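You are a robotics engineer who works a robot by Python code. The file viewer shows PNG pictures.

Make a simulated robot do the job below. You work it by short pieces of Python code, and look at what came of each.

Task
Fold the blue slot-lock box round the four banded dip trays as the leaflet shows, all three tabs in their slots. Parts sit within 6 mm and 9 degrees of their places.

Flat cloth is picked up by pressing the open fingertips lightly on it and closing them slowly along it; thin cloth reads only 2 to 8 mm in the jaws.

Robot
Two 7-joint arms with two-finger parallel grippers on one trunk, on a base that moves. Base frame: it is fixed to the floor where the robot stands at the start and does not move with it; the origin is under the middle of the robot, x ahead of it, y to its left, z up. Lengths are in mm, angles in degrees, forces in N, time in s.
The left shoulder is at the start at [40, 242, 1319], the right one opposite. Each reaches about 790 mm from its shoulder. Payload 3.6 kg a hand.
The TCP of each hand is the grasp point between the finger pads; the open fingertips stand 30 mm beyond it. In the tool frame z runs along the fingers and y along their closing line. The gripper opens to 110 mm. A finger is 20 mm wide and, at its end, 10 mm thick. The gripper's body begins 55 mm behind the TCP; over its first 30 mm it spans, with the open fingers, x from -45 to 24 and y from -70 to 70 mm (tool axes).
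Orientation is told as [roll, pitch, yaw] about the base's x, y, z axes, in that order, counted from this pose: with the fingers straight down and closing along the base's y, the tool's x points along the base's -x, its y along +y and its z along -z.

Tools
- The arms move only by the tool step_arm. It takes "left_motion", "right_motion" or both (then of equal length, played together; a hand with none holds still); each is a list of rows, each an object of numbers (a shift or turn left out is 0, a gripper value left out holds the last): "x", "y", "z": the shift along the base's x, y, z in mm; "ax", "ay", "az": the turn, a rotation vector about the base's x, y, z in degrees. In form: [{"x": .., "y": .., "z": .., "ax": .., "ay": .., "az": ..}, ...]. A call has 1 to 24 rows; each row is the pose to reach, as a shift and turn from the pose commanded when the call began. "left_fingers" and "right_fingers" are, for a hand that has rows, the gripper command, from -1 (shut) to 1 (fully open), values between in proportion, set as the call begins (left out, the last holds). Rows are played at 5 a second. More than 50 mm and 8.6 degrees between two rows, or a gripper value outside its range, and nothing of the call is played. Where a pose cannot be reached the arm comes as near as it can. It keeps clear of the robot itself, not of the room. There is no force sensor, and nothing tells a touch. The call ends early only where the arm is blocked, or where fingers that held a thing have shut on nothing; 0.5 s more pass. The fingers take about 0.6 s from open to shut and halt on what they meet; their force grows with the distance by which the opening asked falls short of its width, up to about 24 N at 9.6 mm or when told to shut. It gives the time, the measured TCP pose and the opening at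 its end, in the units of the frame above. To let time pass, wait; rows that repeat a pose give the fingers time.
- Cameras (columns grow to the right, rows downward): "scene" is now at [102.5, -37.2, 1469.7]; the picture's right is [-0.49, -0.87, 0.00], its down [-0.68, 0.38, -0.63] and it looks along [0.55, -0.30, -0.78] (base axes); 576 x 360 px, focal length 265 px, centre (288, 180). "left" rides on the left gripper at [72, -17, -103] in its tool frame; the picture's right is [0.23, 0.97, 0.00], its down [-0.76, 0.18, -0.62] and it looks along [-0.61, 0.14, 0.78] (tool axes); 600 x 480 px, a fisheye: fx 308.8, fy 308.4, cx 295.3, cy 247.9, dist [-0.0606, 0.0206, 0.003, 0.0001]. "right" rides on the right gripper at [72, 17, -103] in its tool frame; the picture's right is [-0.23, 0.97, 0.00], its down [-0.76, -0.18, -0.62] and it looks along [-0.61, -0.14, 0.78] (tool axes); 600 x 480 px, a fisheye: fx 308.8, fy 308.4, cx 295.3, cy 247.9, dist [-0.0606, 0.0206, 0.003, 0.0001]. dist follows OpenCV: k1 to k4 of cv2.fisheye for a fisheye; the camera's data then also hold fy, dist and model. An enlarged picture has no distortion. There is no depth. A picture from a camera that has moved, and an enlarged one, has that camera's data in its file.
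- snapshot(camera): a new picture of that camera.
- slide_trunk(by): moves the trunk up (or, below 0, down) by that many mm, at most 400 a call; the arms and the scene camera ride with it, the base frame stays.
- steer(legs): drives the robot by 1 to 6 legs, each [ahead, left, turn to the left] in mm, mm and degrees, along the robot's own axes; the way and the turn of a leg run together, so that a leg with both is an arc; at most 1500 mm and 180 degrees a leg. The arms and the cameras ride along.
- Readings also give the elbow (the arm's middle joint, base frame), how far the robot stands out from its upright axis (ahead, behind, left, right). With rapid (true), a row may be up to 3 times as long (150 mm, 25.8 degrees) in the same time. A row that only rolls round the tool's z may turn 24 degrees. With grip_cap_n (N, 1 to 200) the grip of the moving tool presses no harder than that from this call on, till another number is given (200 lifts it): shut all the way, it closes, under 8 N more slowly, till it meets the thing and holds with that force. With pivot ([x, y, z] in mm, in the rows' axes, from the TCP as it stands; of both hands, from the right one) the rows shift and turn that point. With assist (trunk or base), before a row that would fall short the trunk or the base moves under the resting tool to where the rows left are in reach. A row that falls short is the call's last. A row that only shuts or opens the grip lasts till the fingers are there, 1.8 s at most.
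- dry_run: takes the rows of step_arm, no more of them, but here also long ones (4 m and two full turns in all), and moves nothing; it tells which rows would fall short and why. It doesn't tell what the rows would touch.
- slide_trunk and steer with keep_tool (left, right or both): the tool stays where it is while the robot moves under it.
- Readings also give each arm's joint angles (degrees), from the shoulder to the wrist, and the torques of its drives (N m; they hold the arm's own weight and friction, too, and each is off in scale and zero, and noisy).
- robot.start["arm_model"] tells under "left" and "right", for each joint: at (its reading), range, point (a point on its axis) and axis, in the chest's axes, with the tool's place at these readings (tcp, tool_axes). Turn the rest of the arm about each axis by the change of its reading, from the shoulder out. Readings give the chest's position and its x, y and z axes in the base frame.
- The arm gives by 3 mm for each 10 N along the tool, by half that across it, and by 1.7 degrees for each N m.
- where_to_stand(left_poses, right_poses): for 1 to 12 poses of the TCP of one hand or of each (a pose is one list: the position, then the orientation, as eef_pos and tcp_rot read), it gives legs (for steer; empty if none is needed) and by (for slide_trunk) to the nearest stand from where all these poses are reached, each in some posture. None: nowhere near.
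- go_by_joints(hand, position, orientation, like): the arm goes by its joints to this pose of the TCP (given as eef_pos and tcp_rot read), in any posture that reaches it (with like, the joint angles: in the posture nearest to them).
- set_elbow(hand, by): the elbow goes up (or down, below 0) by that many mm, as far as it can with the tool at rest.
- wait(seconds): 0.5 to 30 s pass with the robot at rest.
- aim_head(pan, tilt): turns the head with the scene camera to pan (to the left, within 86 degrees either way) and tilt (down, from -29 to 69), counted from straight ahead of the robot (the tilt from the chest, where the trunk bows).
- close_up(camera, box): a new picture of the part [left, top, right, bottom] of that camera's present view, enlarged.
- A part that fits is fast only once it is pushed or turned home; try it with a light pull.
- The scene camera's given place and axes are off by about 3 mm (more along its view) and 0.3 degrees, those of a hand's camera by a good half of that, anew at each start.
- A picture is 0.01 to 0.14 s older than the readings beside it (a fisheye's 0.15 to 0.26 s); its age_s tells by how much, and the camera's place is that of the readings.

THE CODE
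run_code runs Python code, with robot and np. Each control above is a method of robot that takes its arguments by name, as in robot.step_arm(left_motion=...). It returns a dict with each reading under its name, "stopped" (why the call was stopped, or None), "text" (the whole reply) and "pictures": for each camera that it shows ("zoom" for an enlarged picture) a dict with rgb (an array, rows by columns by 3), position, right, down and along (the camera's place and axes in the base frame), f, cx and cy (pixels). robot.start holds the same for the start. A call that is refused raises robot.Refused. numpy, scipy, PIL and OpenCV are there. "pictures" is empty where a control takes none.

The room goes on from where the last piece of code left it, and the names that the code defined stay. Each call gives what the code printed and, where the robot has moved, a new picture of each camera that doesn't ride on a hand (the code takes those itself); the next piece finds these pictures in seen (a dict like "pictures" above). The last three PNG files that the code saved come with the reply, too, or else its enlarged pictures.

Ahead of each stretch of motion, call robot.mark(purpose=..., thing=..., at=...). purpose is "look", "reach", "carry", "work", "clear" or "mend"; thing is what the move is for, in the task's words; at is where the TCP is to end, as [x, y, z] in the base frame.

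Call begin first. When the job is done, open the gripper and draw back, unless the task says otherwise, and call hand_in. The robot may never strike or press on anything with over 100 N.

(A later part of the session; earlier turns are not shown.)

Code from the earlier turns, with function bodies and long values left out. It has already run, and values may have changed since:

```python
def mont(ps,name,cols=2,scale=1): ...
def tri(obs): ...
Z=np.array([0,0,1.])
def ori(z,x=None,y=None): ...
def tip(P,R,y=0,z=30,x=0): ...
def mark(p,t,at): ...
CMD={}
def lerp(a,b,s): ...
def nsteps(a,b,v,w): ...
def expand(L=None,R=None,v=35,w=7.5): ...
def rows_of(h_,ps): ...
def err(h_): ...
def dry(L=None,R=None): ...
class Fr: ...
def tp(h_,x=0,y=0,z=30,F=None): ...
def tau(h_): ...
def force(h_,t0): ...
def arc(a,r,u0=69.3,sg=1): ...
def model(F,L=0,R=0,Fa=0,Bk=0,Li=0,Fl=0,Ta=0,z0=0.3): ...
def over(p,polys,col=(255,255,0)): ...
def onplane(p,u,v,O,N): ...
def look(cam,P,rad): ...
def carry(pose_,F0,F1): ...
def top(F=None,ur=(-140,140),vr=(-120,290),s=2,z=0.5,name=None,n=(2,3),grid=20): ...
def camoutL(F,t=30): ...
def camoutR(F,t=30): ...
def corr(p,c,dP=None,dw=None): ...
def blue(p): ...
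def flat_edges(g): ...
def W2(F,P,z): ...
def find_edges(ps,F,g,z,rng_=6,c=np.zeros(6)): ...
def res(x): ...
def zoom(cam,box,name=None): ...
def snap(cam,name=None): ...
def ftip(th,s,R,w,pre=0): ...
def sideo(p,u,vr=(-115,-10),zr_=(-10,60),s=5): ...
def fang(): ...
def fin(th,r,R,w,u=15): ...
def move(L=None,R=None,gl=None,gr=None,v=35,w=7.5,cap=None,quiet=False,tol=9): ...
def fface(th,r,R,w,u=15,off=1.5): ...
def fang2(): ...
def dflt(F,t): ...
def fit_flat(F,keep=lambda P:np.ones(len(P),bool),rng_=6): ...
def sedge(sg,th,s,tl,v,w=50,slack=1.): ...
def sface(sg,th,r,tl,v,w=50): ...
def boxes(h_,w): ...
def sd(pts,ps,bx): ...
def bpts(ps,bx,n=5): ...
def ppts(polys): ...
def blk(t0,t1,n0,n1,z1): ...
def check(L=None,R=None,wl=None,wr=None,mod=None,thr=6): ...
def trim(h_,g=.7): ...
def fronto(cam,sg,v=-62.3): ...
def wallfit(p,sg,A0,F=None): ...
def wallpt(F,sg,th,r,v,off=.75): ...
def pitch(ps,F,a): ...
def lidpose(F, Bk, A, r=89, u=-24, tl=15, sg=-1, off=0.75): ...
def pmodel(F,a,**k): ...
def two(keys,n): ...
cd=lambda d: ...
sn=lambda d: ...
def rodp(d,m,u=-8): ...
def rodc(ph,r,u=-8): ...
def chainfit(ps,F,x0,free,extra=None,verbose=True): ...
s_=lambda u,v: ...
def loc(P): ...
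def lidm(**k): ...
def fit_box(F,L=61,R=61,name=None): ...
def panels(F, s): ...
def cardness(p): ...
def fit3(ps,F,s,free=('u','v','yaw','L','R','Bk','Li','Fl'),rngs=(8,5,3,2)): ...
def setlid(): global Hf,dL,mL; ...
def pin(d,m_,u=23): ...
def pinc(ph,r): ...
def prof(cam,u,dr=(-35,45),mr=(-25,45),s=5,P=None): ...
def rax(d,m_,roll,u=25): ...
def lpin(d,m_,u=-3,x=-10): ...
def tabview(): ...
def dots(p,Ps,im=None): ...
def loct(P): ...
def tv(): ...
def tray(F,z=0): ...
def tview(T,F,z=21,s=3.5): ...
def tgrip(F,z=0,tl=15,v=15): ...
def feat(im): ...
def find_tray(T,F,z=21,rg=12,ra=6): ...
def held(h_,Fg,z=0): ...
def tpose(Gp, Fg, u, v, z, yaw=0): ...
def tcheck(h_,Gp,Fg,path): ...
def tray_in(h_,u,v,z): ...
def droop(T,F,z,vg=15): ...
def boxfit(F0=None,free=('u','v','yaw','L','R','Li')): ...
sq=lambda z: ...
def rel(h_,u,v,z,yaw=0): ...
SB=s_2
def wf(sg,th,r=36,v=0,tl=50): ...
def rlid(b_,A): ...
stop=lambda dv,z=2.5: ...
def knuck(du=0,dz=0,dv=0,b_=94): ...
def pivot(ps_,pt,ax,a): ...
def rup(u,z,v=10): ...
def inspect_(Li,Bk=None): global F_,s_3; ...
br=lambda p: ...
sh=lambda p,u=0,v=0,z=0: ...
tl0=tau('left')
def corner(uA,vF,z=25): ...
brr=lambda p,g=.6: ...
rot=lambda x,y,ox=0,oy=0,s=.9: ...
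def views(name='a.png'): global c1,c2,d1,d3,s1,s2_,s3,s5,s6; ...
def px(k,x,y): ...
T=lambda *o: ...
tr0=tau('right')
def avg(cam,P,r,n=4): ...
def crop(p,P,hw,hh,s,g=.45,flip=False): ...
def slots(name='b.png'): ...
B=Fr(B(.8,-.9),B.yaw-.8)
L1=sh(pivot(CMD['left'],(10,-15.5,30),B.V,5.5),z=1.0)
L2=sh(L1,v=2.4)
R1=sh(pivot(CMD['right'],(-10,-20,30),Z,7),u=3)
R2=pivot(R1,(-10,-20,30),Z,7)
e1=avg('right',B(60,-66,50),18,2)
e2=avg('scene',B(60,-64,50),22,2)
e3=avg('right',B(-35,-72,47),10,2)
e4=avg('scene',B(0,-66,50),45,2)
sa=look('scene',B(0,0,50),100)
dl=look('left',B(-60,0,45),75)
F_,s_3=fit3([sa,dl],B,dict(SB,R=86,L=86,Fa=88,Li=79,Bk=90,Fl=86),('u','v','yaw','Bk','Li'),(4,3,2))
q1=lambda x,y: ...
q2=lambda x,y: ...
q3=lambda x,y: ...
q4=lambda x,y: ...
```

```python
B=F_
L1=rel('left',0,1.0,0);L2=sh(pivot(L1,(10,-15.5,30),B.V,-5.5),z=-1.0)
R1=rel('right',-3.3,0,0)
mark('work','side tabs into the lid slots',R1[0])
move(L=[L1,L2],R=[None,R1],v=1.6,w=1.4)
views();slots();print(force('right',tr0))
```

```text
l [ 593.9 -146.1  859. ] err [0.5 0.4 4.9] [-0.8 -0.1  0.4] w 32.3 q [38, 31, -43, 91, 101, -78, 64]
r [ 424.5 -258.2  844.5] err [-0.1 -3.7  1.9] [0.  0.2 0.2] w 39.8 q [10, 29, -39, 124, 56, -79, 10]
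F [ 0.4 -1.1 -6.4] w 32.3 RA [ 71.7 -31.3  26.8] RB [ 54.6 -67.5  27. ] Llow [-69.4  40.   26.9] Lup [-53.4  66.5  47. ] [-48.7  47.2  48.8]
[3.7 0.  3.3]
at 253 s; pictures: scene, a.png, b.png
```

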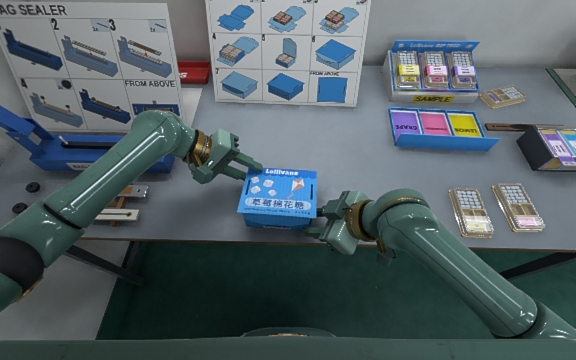

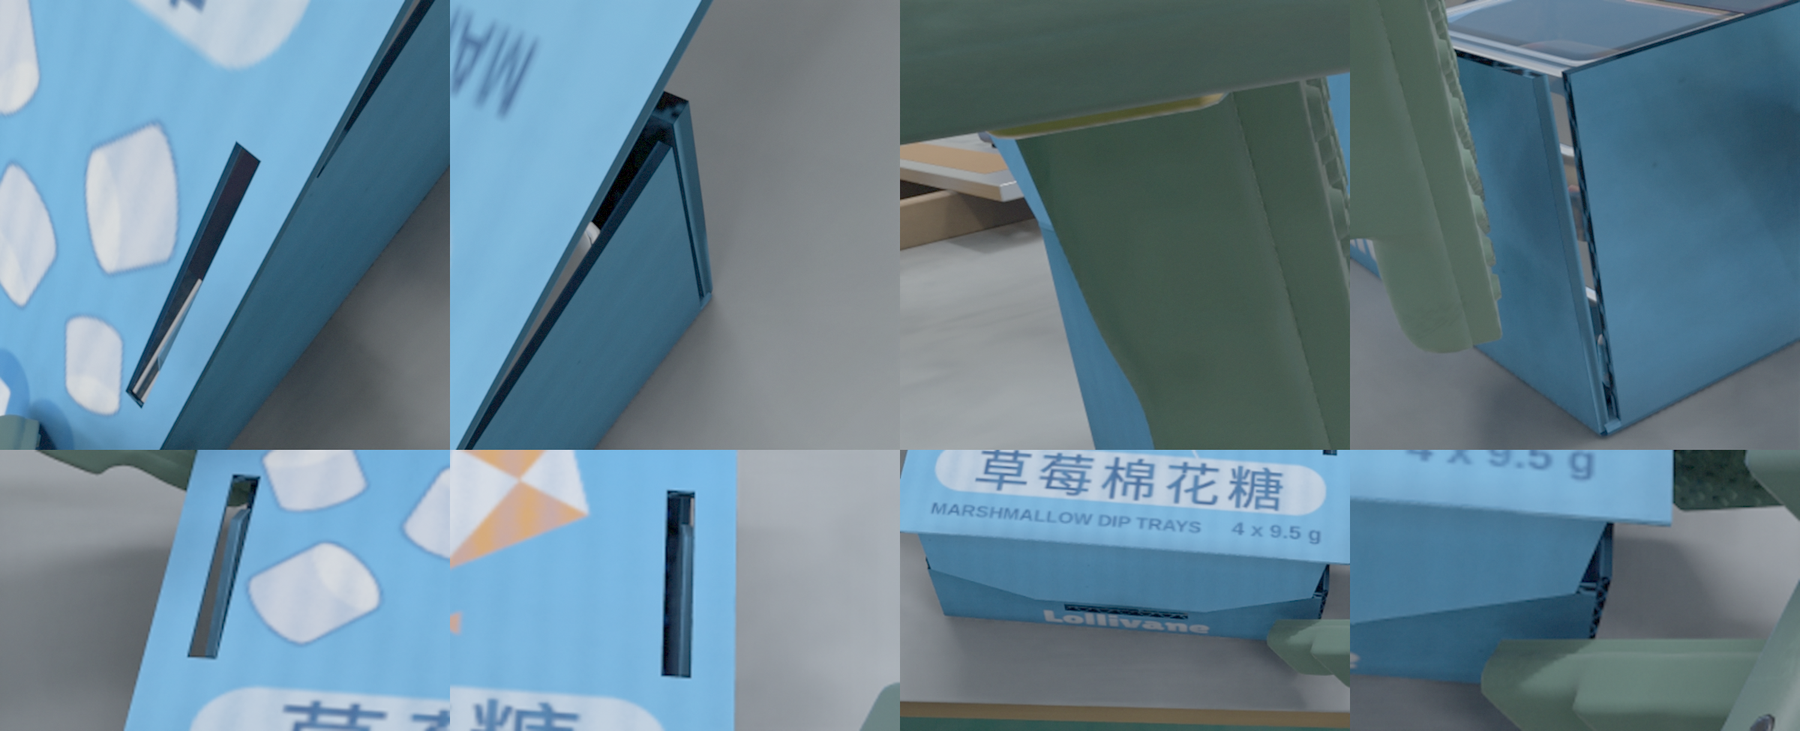

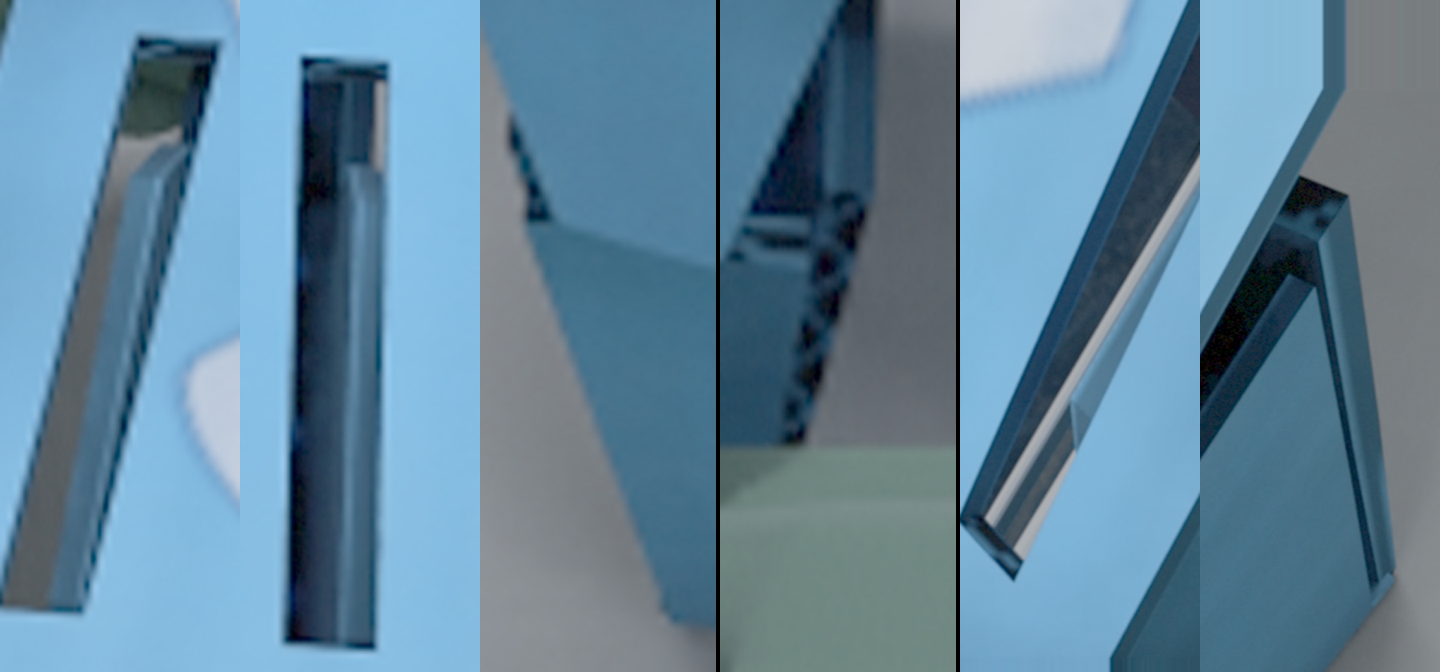

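```python
R1=rel('right',-1.8,1.0,0)
mark('work','right side tab into its slot',R1[0])
move(R=R1,v=1.2)
views();slots();print(force('right',tr0))
```

```text
r [ 425.8 -255.8  844.1] err [-0.5 -2.6  1.5] [0.  0.2 0.2] w 39.7 q [10, 29, -39, 124, 56, -79, 10]
F [ 1.4 -0.3 -7.3] w 32.3 RA [ 69.  -31.1  26.4] RB [ 51.9 -67.3  26.6] Llow [-69.6  39.8  26.9] Lup [-53.5  66.4  47. ] [-48.8  47.   48.8]
[2.6 1.2 3.4]
at 253 s; pictures: scene, a.png, b.png
```

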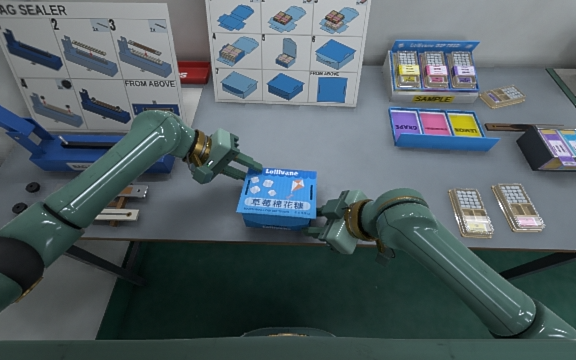

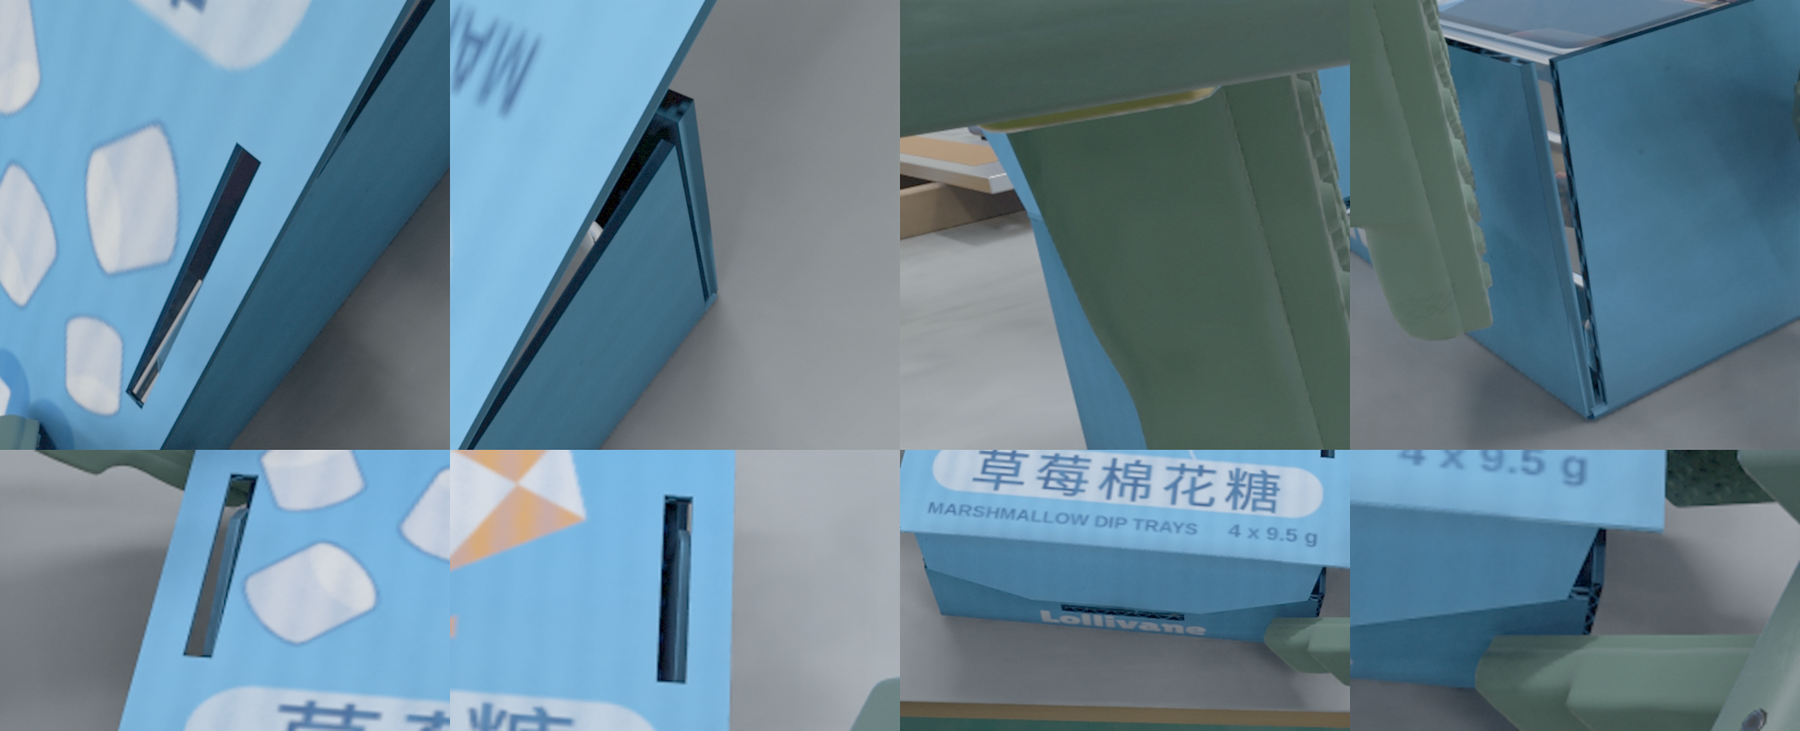

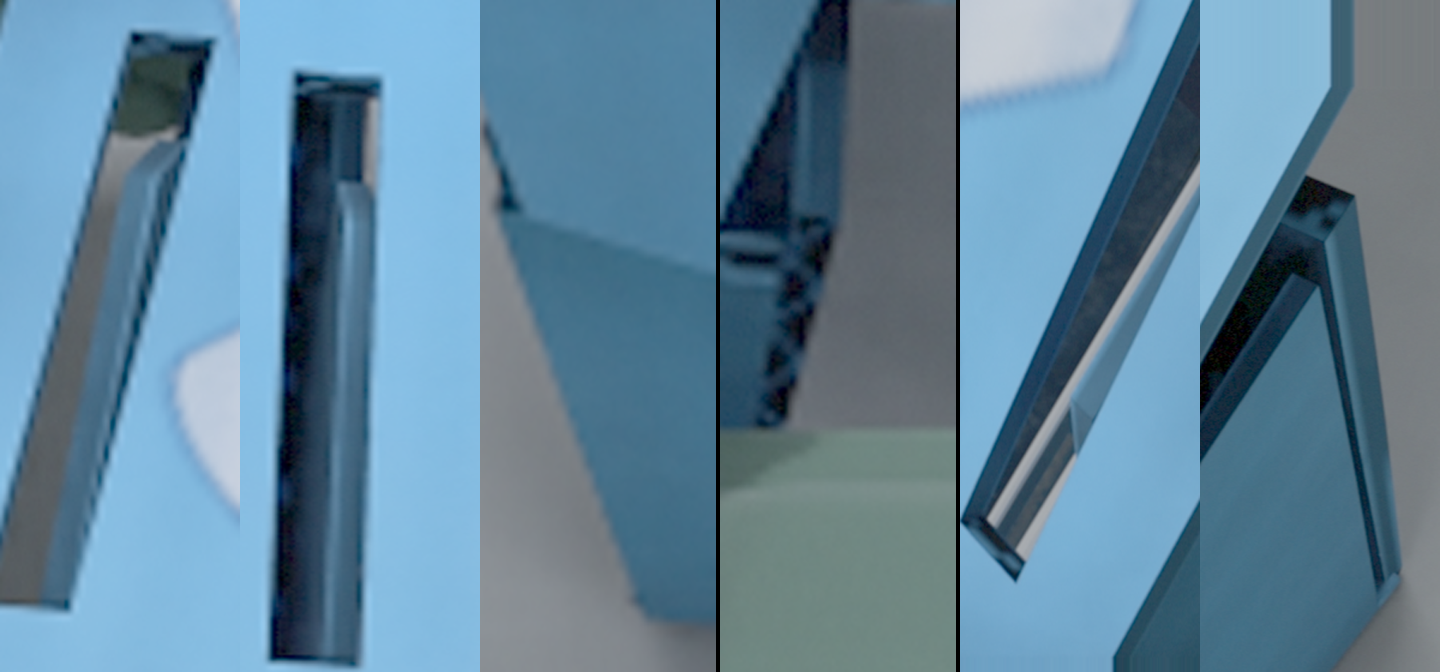

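```python
sa=look('scene',B(0,0,50),100);dl=look('left',B(-60,0,45),75);F_,s_3=fit3([sa,dl],Fr(B(-1,-1),B.yaw-1.8),dict(SB,R=88.5,L=90,Fa=88,Li=81,Bk=88.5,Fl=82),('u','v','yaw','Bk','Li'),(4,3,2))
print(tp('right',-10,-20,F=F_),tp('right',-10,20,F=F_),F_.inv(CMD['right'][0]+CMD['right'][1]@np.array([-10,-20,30])))
yb=np.array([F_.U,F_.V,Z])@CMD['right'][1][:,1];ang=np.degrees(np.arctan2(-yb[0],-yb[1]));print(yb,ang)
B=F_;SB=dict(s_3)
R1=sh(pivot(CMD['right'],(-10,-20,30),Z,7),u=2)
R2=pivot(R1,(-10,-20,30),Z,ang+2-7)
R3=sh(R2,v=64)
R4=sh(R3,u=-2)
print(dry(None,[R1,R2,R3,R4]));check(None,[R1,R2,R3,R4],mod=model(B,**SB))
mont([over(sa,model(B,**SB))],'a.png',1,1.5)
```

```text
fit {'u': -0.1, 'v': 0.1, 'yaw': 0.7, 'Bk': -2.1, 'Li': 2.3} [109, 68] 0.2 -> [ 2.2 92.4] -24.5 {'L': 90.0, 'R': 88.5, 'Fa': 88.0, 'Bk': 86.4, 'Li': 83.3, 'Fl': 82.0, 'Ta': 90.0}
[ 70.7 -28.8  26.4] [ 54.3 -65.3  26.6] [ 68.23112823 -29.31274173  25.        ]
[-4.13152953e-01 -9.10661648e-01  4.93280457e-17] 24.40305285756365
every row is in reach
Traceback (most recent call last):
  File "code44", line 32, in check
    E=expand(L,R,8,6);n=len(next(iter(E.values())));W={'left':ST['left_gripper_width'] if wl is None else wl,'right':ST['right_gripper_width'] if wr is None else wr};best={}
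  File "code13", line 15, in expand
    n=max(nsteps(cur[k],nx[k],vi,w) for k in W)
  File "code13", line 15, in <genexpr>
    n=max(nsteps(cur[k],nx[k],vi,w) for k in W)
          ~~~~~~^^^^^^^^^^^^^^^^^^^
  File "code13", line 7, in nsteps
    def nsteps(a,b,v,w): return max(1,int(np.ceil(max(np.linalg.norm(b[0]-a[0])/v,ang(a[1],b[1])/w)-1e-6)))
                                                                                  ~~~^^^^^^^^^^^
TypeError: 'numpy.float64' object is not callable
at 253 s; pictures: scene, 1705_zoom.png, 1707_zoom.png
```

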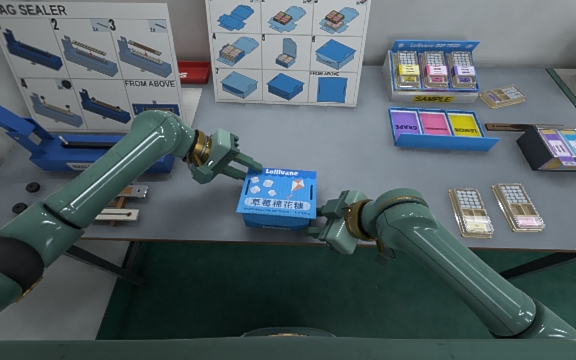

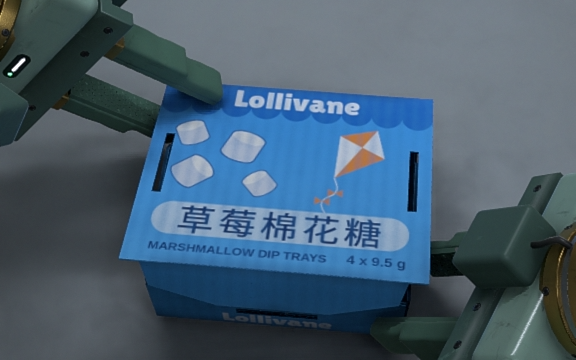

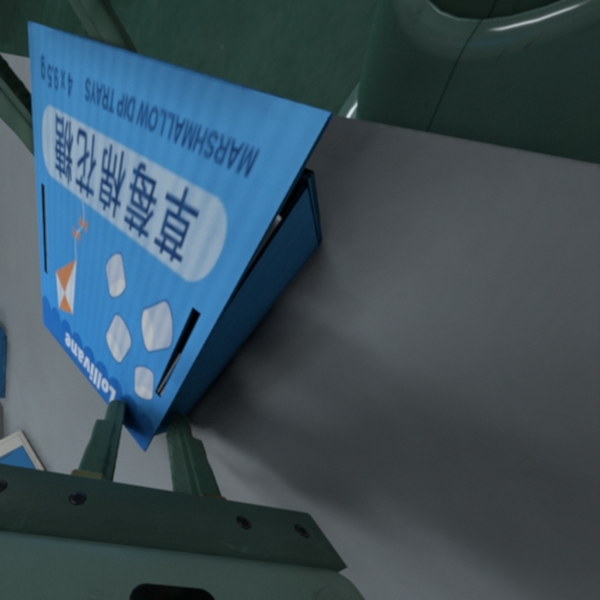

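```python
yw=float(ang)
def ang(A,C): return float(np.degrees(np.arccos(np.clip((np.trace(A.T@C)-1)/2,-1,1))))
R1=sh(pivot(CMD['right'],(-10,-20,30),Z,6),u=2.8)
R2=pivot(R1,(-10,-20,30),Z,yw+3-6)
R3=sh(R2,v=62)
check(None,[R1,R2,R3],mod=model(B,**SB))
print(dry(None,[R1,R2,R3]))
mont([over(sa,model(B,**SB))],'a.png',1,1.5)
```

```text
r.f+-R 3.2@0.77; r.f+-F 3.7@0.08; r.f--R 0.7@0.92
every row is in reach
at 253 s; pictures: scene, a.png
```

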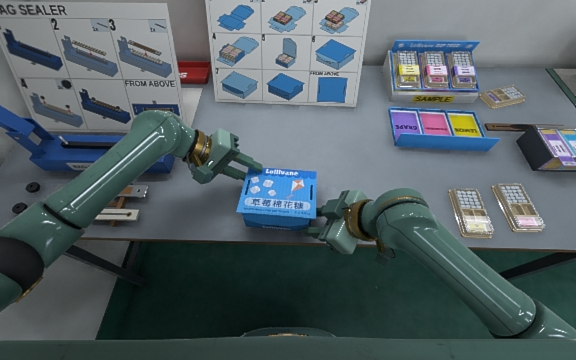

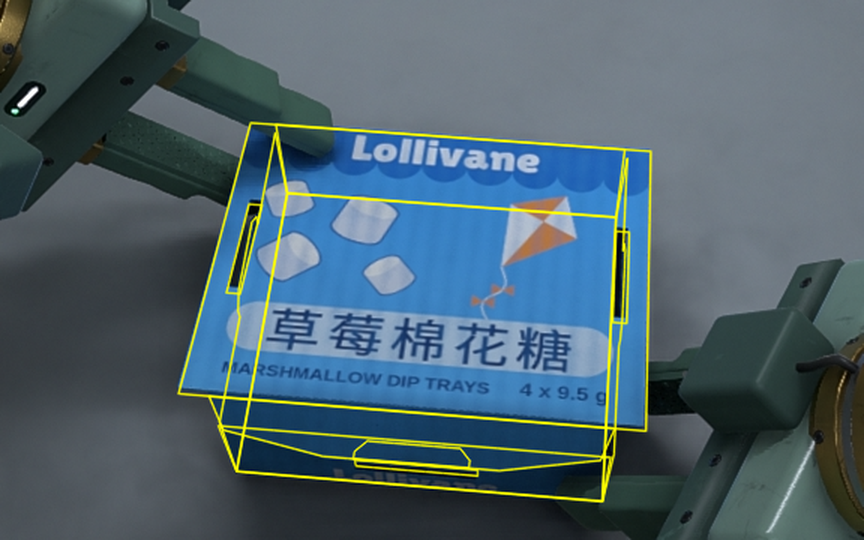

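```python
mark('work','right side tab into its slot',R3[0])
move(R=[R1,R2,R3],v=[3,8,14],w=5)
tr0=tau('right')
slots();print(tp('right',-10,-20),tp('right',-10,20),force('left',tl0))
mont([brr(look('scene',B(0,0,50),100)),brr(look('right',B(70,10,30),50),.5)[::-1,::-1]],'a.png',2,1.2)
```

```text
r [ 488.5 -297.6  844.6] err [ 2. -1.  2.] [0.2 0.1 0.4] w 39.7 q [31, 30, -42, 101, 93, -84, -25]
[70.9 34.7 27.1] [73.3 -5.2 27.2] [-0.2 -0.6 -3.9]
at 256 s; pictures: scene, b.png, a.png
```

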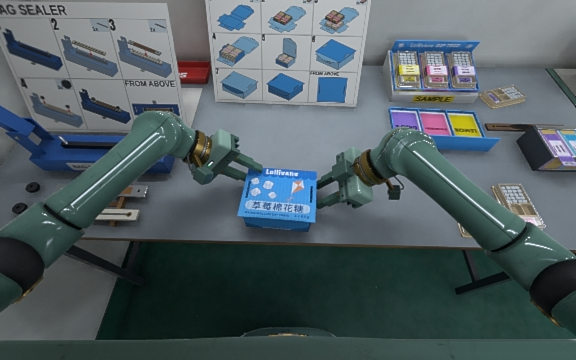

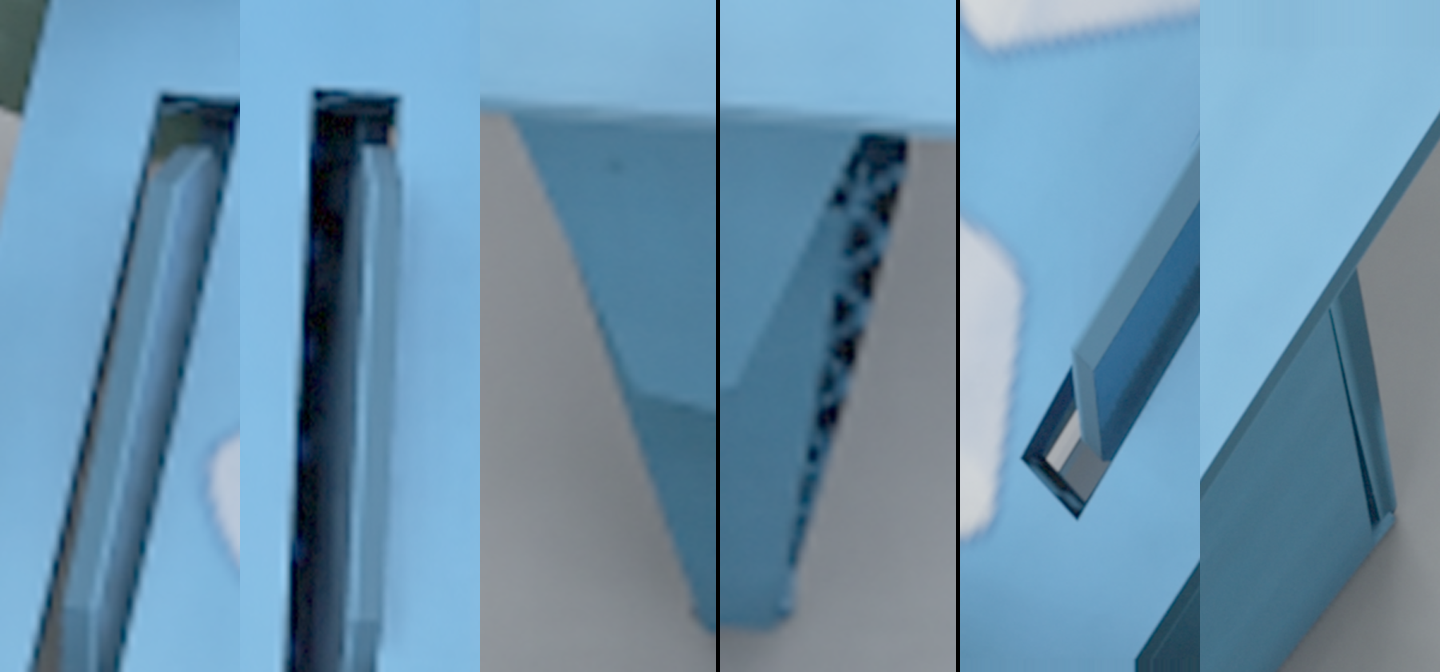

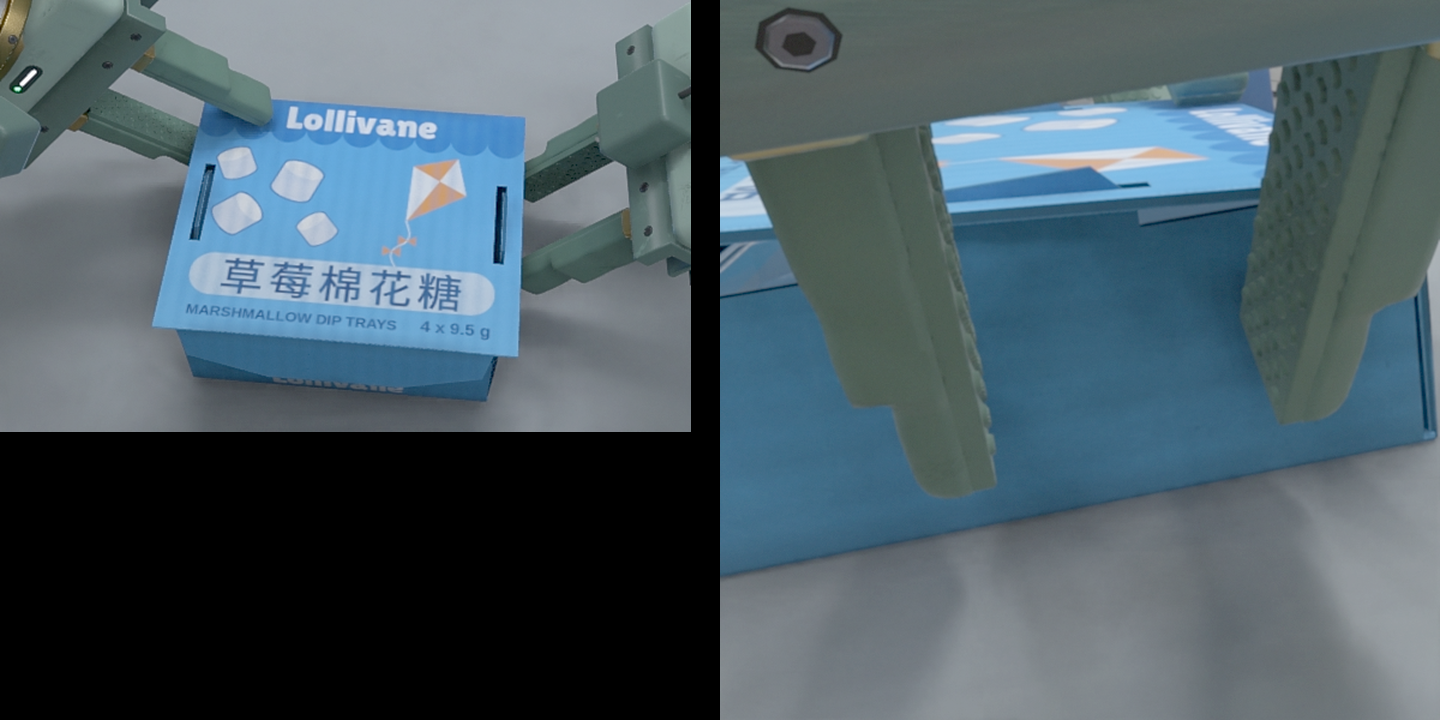

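```python
sa=look('scene',B(0,0,50),100);dl=look('left',B(-60,0,45),75);F_,s_3=fit3([sa,dl],B,dict(SB,R=89,L=89,Fa=90,Li=85,Bk=89.5,Fl=78),('u','v','yaw','Bk','Li'),(4,3,2))
B=F_;SB=dict(s_3)
RP=ori(-B.U*np.sin(np.radians(42))-Z*np.cos(np.radians(42)),y=-B.V)
R1=rel('right',14,-4,0)
R2=tip(B(88,-47,42),RP,x=-10)
check(None,[R1,R2],wr=50,mod=model(B,**SB))
mark('reach','lid of the box',R2[0])
move(R=[R1,R2],gr=50,v=[12,25])
e1=avg('right',B(20,-68,36),22,2);print(B.inv(e1['position']))
mont([brr(e1,.45)[::-1,::-1],brr(look('right',B(60,-50,40),50),.5)[::-1,::-1]],'a.png',2,1.3)
```

```text
fit {'u': 0.0, 'v': -0.3, 'yaw': -0.0, 'Bk': -1.0, 'Li': 2.0} [91, 74] 0.35 -> [ 2.2 92.1] -24.5 {'L': 89.0, 'R': 89.0, 'Fa': 90.0, 'Bk': 88.5, 'Li': 87.0, 'Fl': 78.0, 'Ta': 90.0}
clear
r [ 424.1 -286.1  860.4] err [0.4 0.  1.8] [ 0.2 -0.2 -0.1] w 49.8 q [21, 38, -40, 117, 88, -79, -18]
[234.86128703 -63.53921724  89.89096119]
at 258 s; pictures: scene, a.png
```

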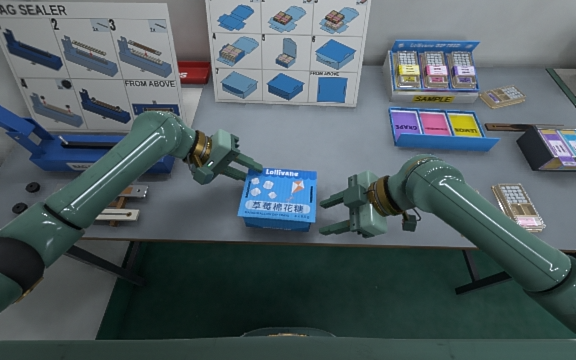

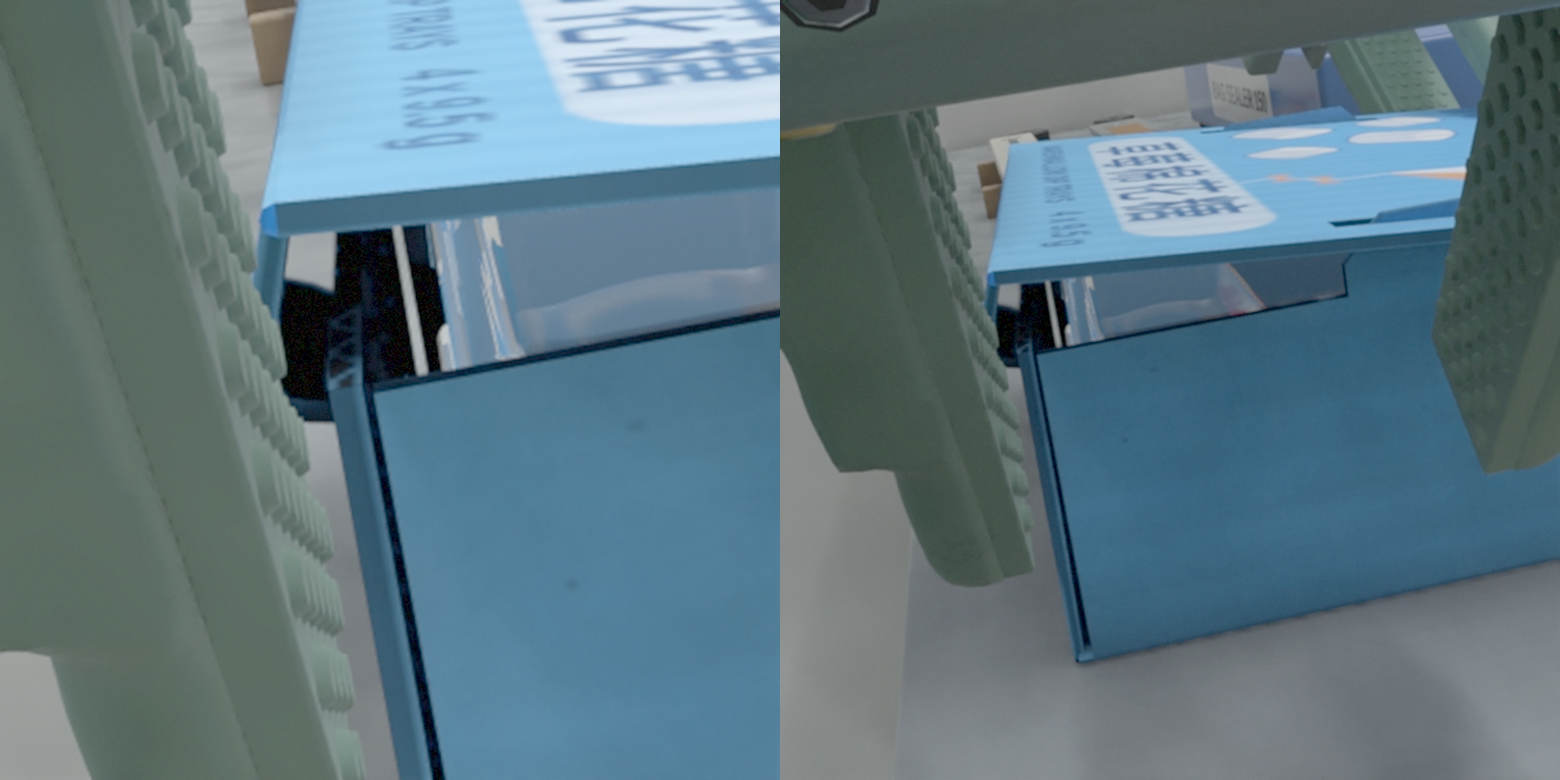

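```python
q1=lambda x,y:(e1,599-x/1.3,599-y/1.3)
for nm,q,u in (('lid top',(275,204),79.4),('lid under',(278,236),79.4),('wall top out',(329,390),69.3),('wall top in',(362,386),69.3),('side top',(374,392),71),('tab top',(328,400),19),('tab under',(332,423),19),('tab top2',(292,399),20.3),('tab under2',(302,420),20.3),('tab far',(333,295),-17),('tab far2',(286,281),-20.3)):
    print(nm,B.inv(onplane(*q1(*q),B(u,0,0),B.U)).round(1))
e2=avg('scene',B(0,-66,30),45,2);mont([brr(e2,.5)],'a.png',1,2)
```

```text
lid top [ 79.4 -71.4  61.5]
lid under [ 79.4 -71.5  59.7]
wall top out [ 69.3 -70.9  48.3]
wall top in [ 69.3 -69.   48.2]
side top [ 71.  -68.3  48.1]
tab top [ 19.  -73.3  35. ]
tab under [ 19.  -73.3  33.2]
tab top2 [ 20.3 -75.8  35.9]
tab under2 [ 20.3 -75.4  34.2]
tab far [-17.  -72.8  35. ]
tab far2 [-20.3 -76.7  36.3]
at 258 s; pictures: a.png
```

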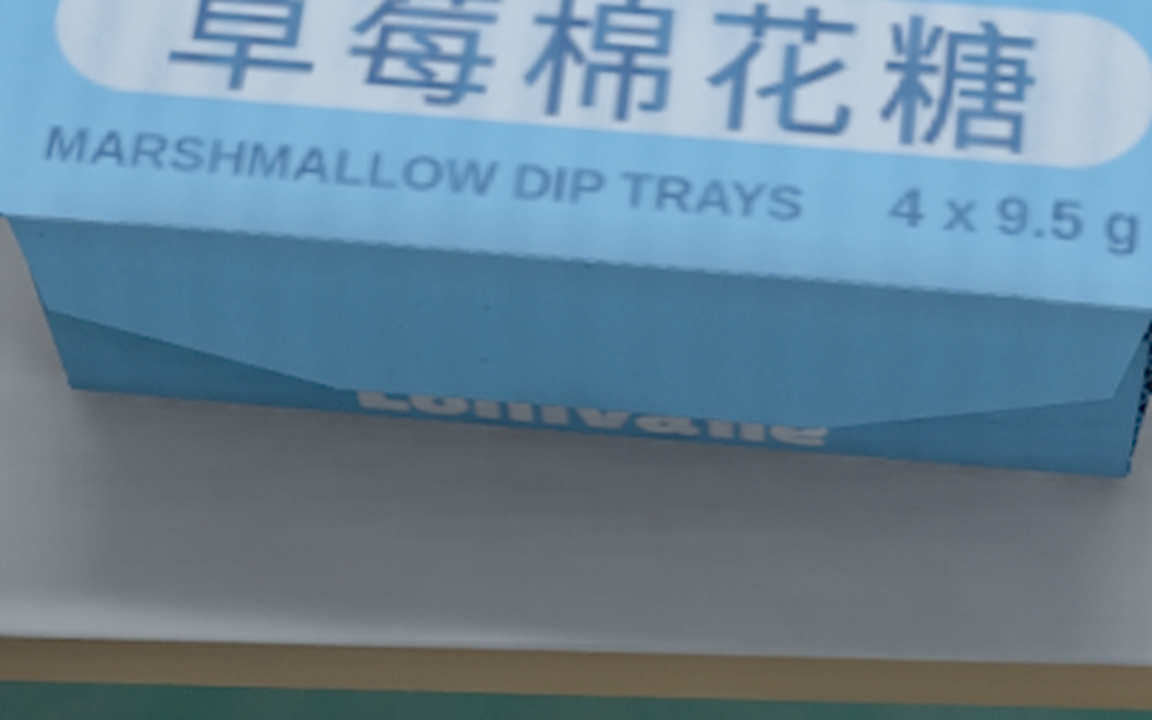

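```python
rp=lambda u,v,z:tip(B(u,v,z),RP,x=10,y=-25)
W_=[rp(100,-26,56),rp(84,-31,68),rp(52,-38,66),rp(46,-38,58),rp(46,-38,44.8)]
check(None,W_[:4],mod=model(B,**dict(SB,Li=86.3)))
mark('work','lid of the box',W_[-1][0])
move(R=W_[:4],v=[28,22,32,10],quiet=True);tr0=tau('right')
move(R=W_[4],v=3)
print(force('right',tr0),force('left',tl0),tp('right',10,-25))
e1=avg('right',B(50,-66,30),30,1);e2=avg('scene',B(0,-66,30),48,2)
mont([brr(e1,.5)[::-1,::-1],brr(look('left',B(-66,-10,45),60)),brr(e2,.5),brr(look('scene',B(0,0,50),100))],'a.png',2,1.3)
```

```text
r.f--lid 2.6@1.00
r [ 434.5 -229.6  877.1] err [ 1.8 -1.9  2.3] [-0.   0.   0.1] w 49.7 q [25, 31, -45, 119, 81, -83, -7]
[ 1.  -0.6 -1.4] [-0.8 -1.  -3.5] [ 46.9 -35.6  47.1]
at 261 s; pictures: scene, a.png
```

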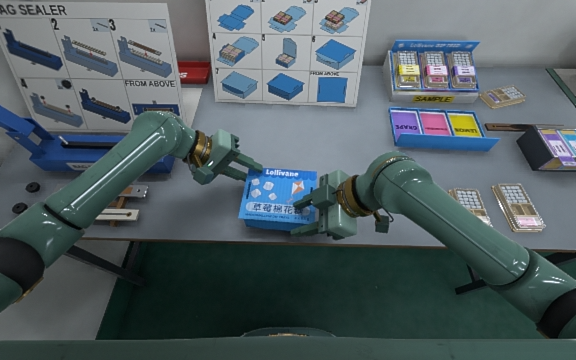

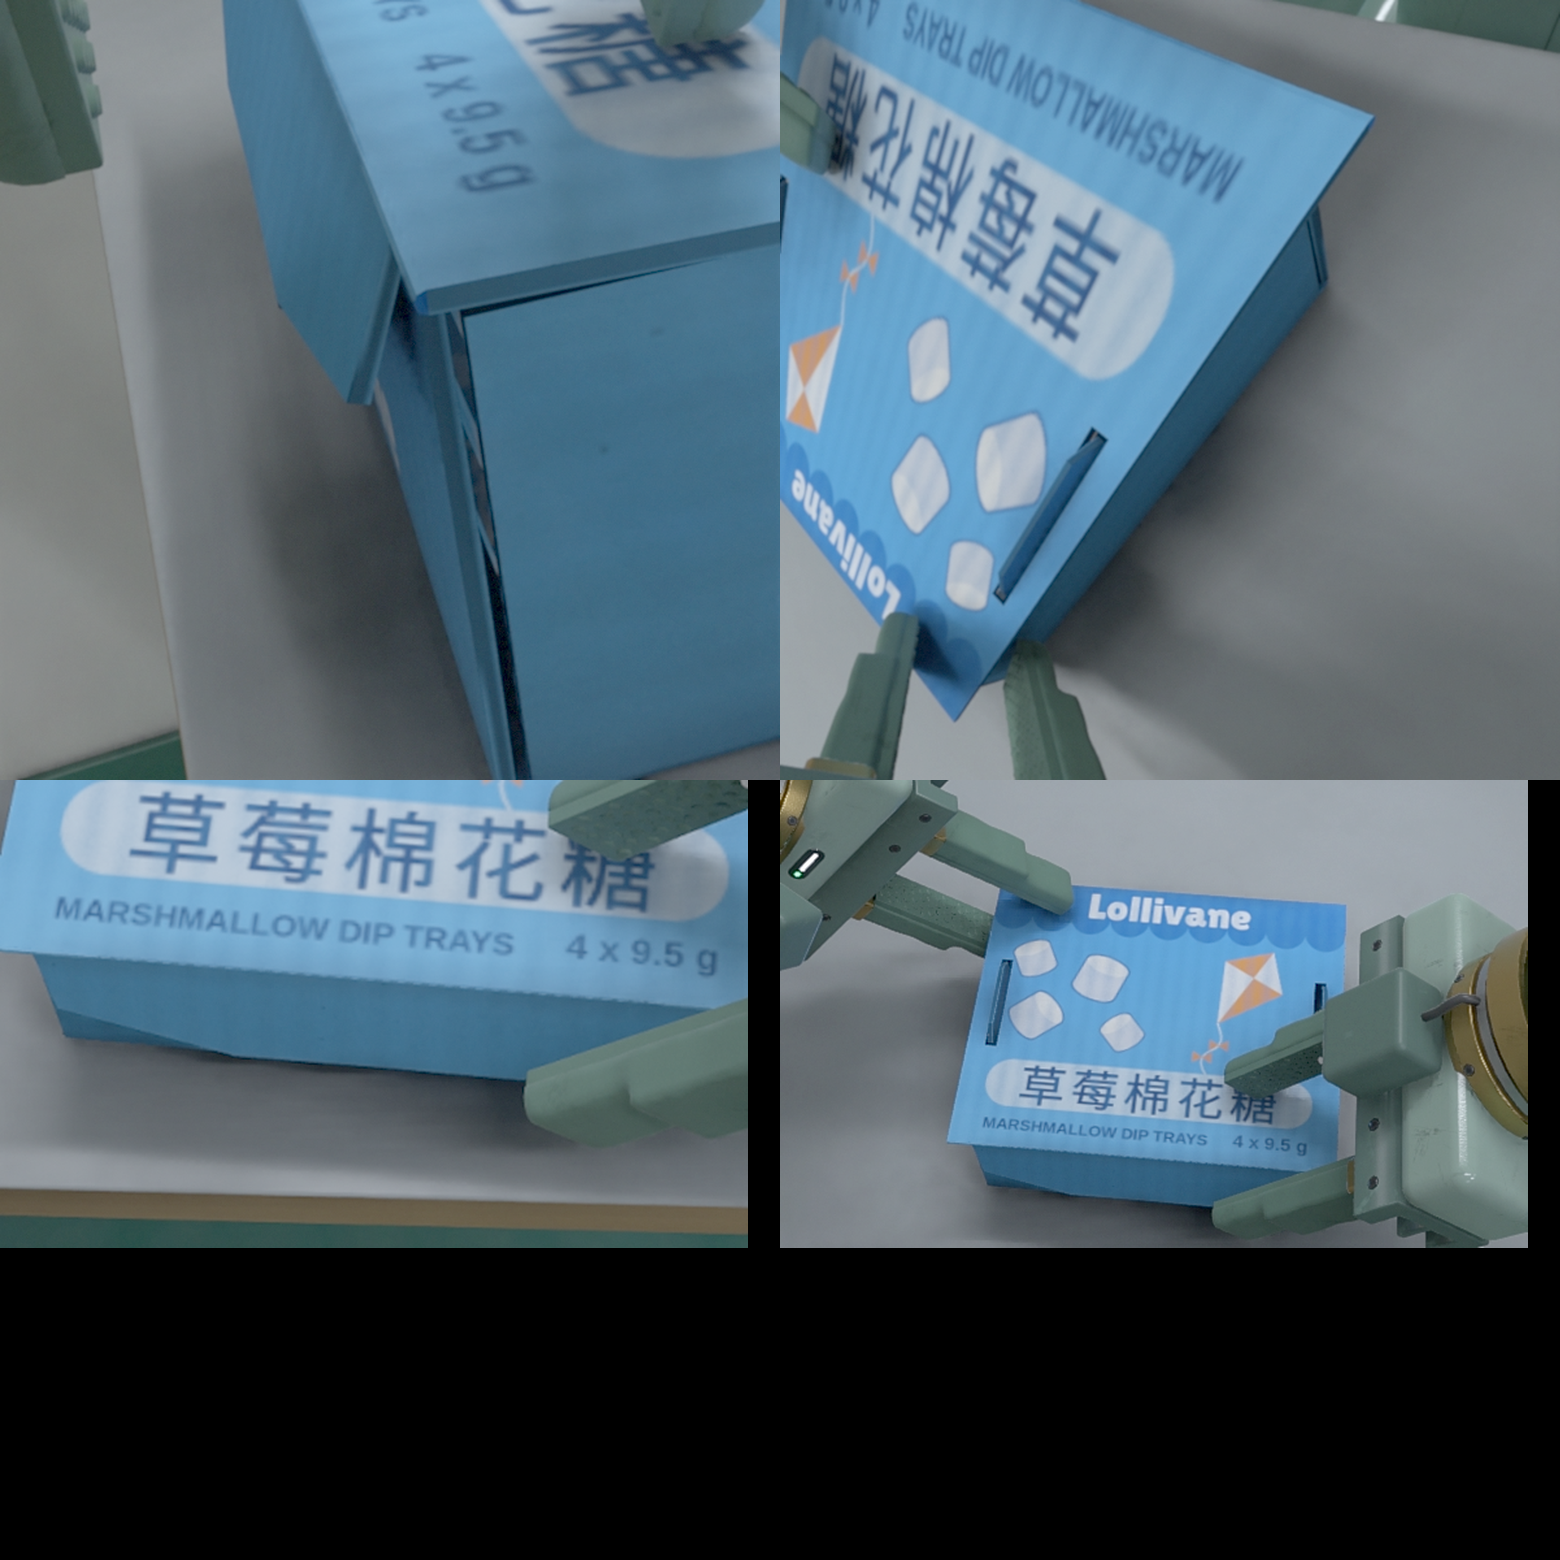

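```python
q1=lambda x,y:(e1,599-x/1.3,599-y/1.3)
for nm,q,u in (('lid top',(426,295),79.4),('lid under',(428,313),79.4),('side top',(465,318),71.5),('K',(347,403),65.5),('flapR',(283,310),31),('flapL',(228,85),-31)):
    print(nm,B.inv(onplane(*q1(*q),B(u,0,0),B.U)).round(1))
Rt=rel('right',0,0,-3.5)
mark('work','lid of the box and its front tab',Rt[0])
move(R=Rt,v=1.2)
def front():
    global e1,e2
    print(force('right',tr0),force('left',tl0),tp('right',10,-25))
    e1=avg('right',B(50,-66,30),30,1);e2=avg('scene',B(0,-66,30),48,2)
    mont([brr(e1,.5)[::-1,::-1],brr(e2,.5)],'a.png',2,1.3)
front()
```

```text
lid top [ 79.4 -65.3  50.2]
lid under [ 79.4 -65.4  48.9]
side top [ 71.5 -61.7  43.1]
K [ 65.5 -71.   34.8]
flapR [ 31.  -73.5  24.4]
flapL [-31.  -73.5  24.4]
r [ 433.3 -228.6  876.1] err [ 0.6 -0.9  4.8] [ 0.3 -0.1  0.4] w 49.7 q [24, 31, -45, 119, 81, -83, -8]
[ 0.7 -0.2 -6.4] [-0.7 -0.7 -3.6] [ 46.2 -37.2  46.2]
at 261 s; pictures: scene, a.png
```

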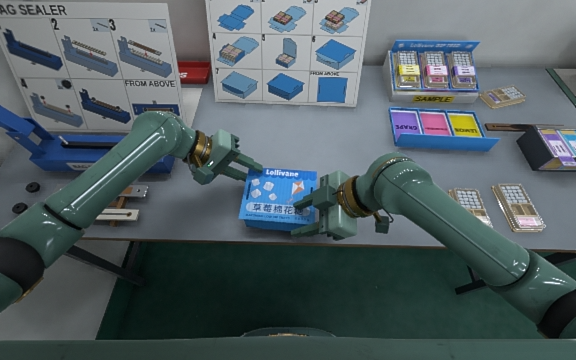

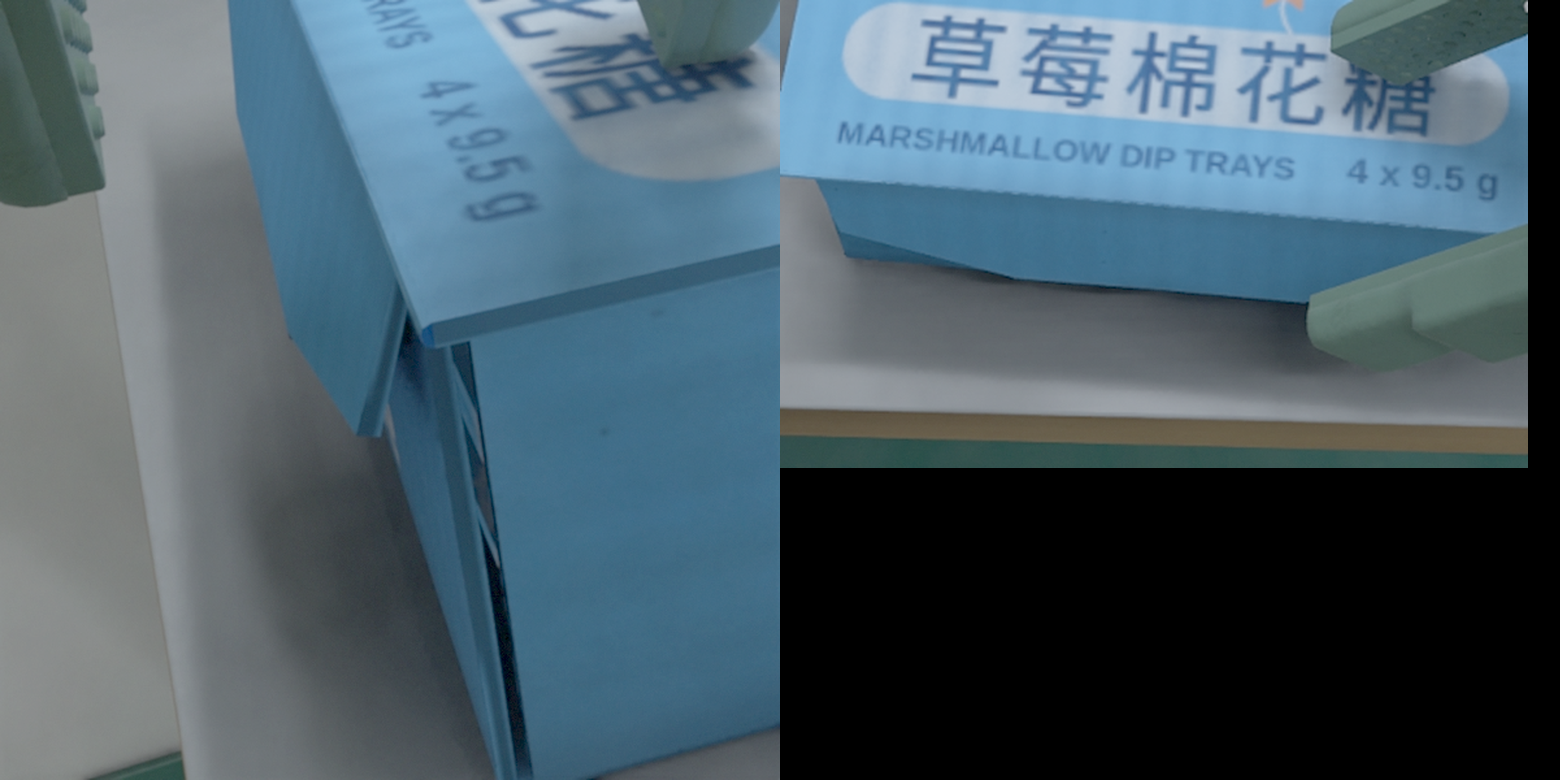

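```python
e1=avg('right',B(66,-64,26),30,2);e3=avg('right',B(70,0,48),34,2);e4=avg('left',B(-70,-20,48),14,2);e5=avg('left',B(-70,20,48),14,2)
mont([brr(e1,.5)[::-1,::-1],brr(e3,.5)[::-1,::-1],brr(e4,.5),brr(e5,.5)],'a.png',2,1.3)
print(B.inv(e1['position']))
```

```text
[179.24699564 -78.49443466 104.99469498]
at 261 s; pictures: a.png
```

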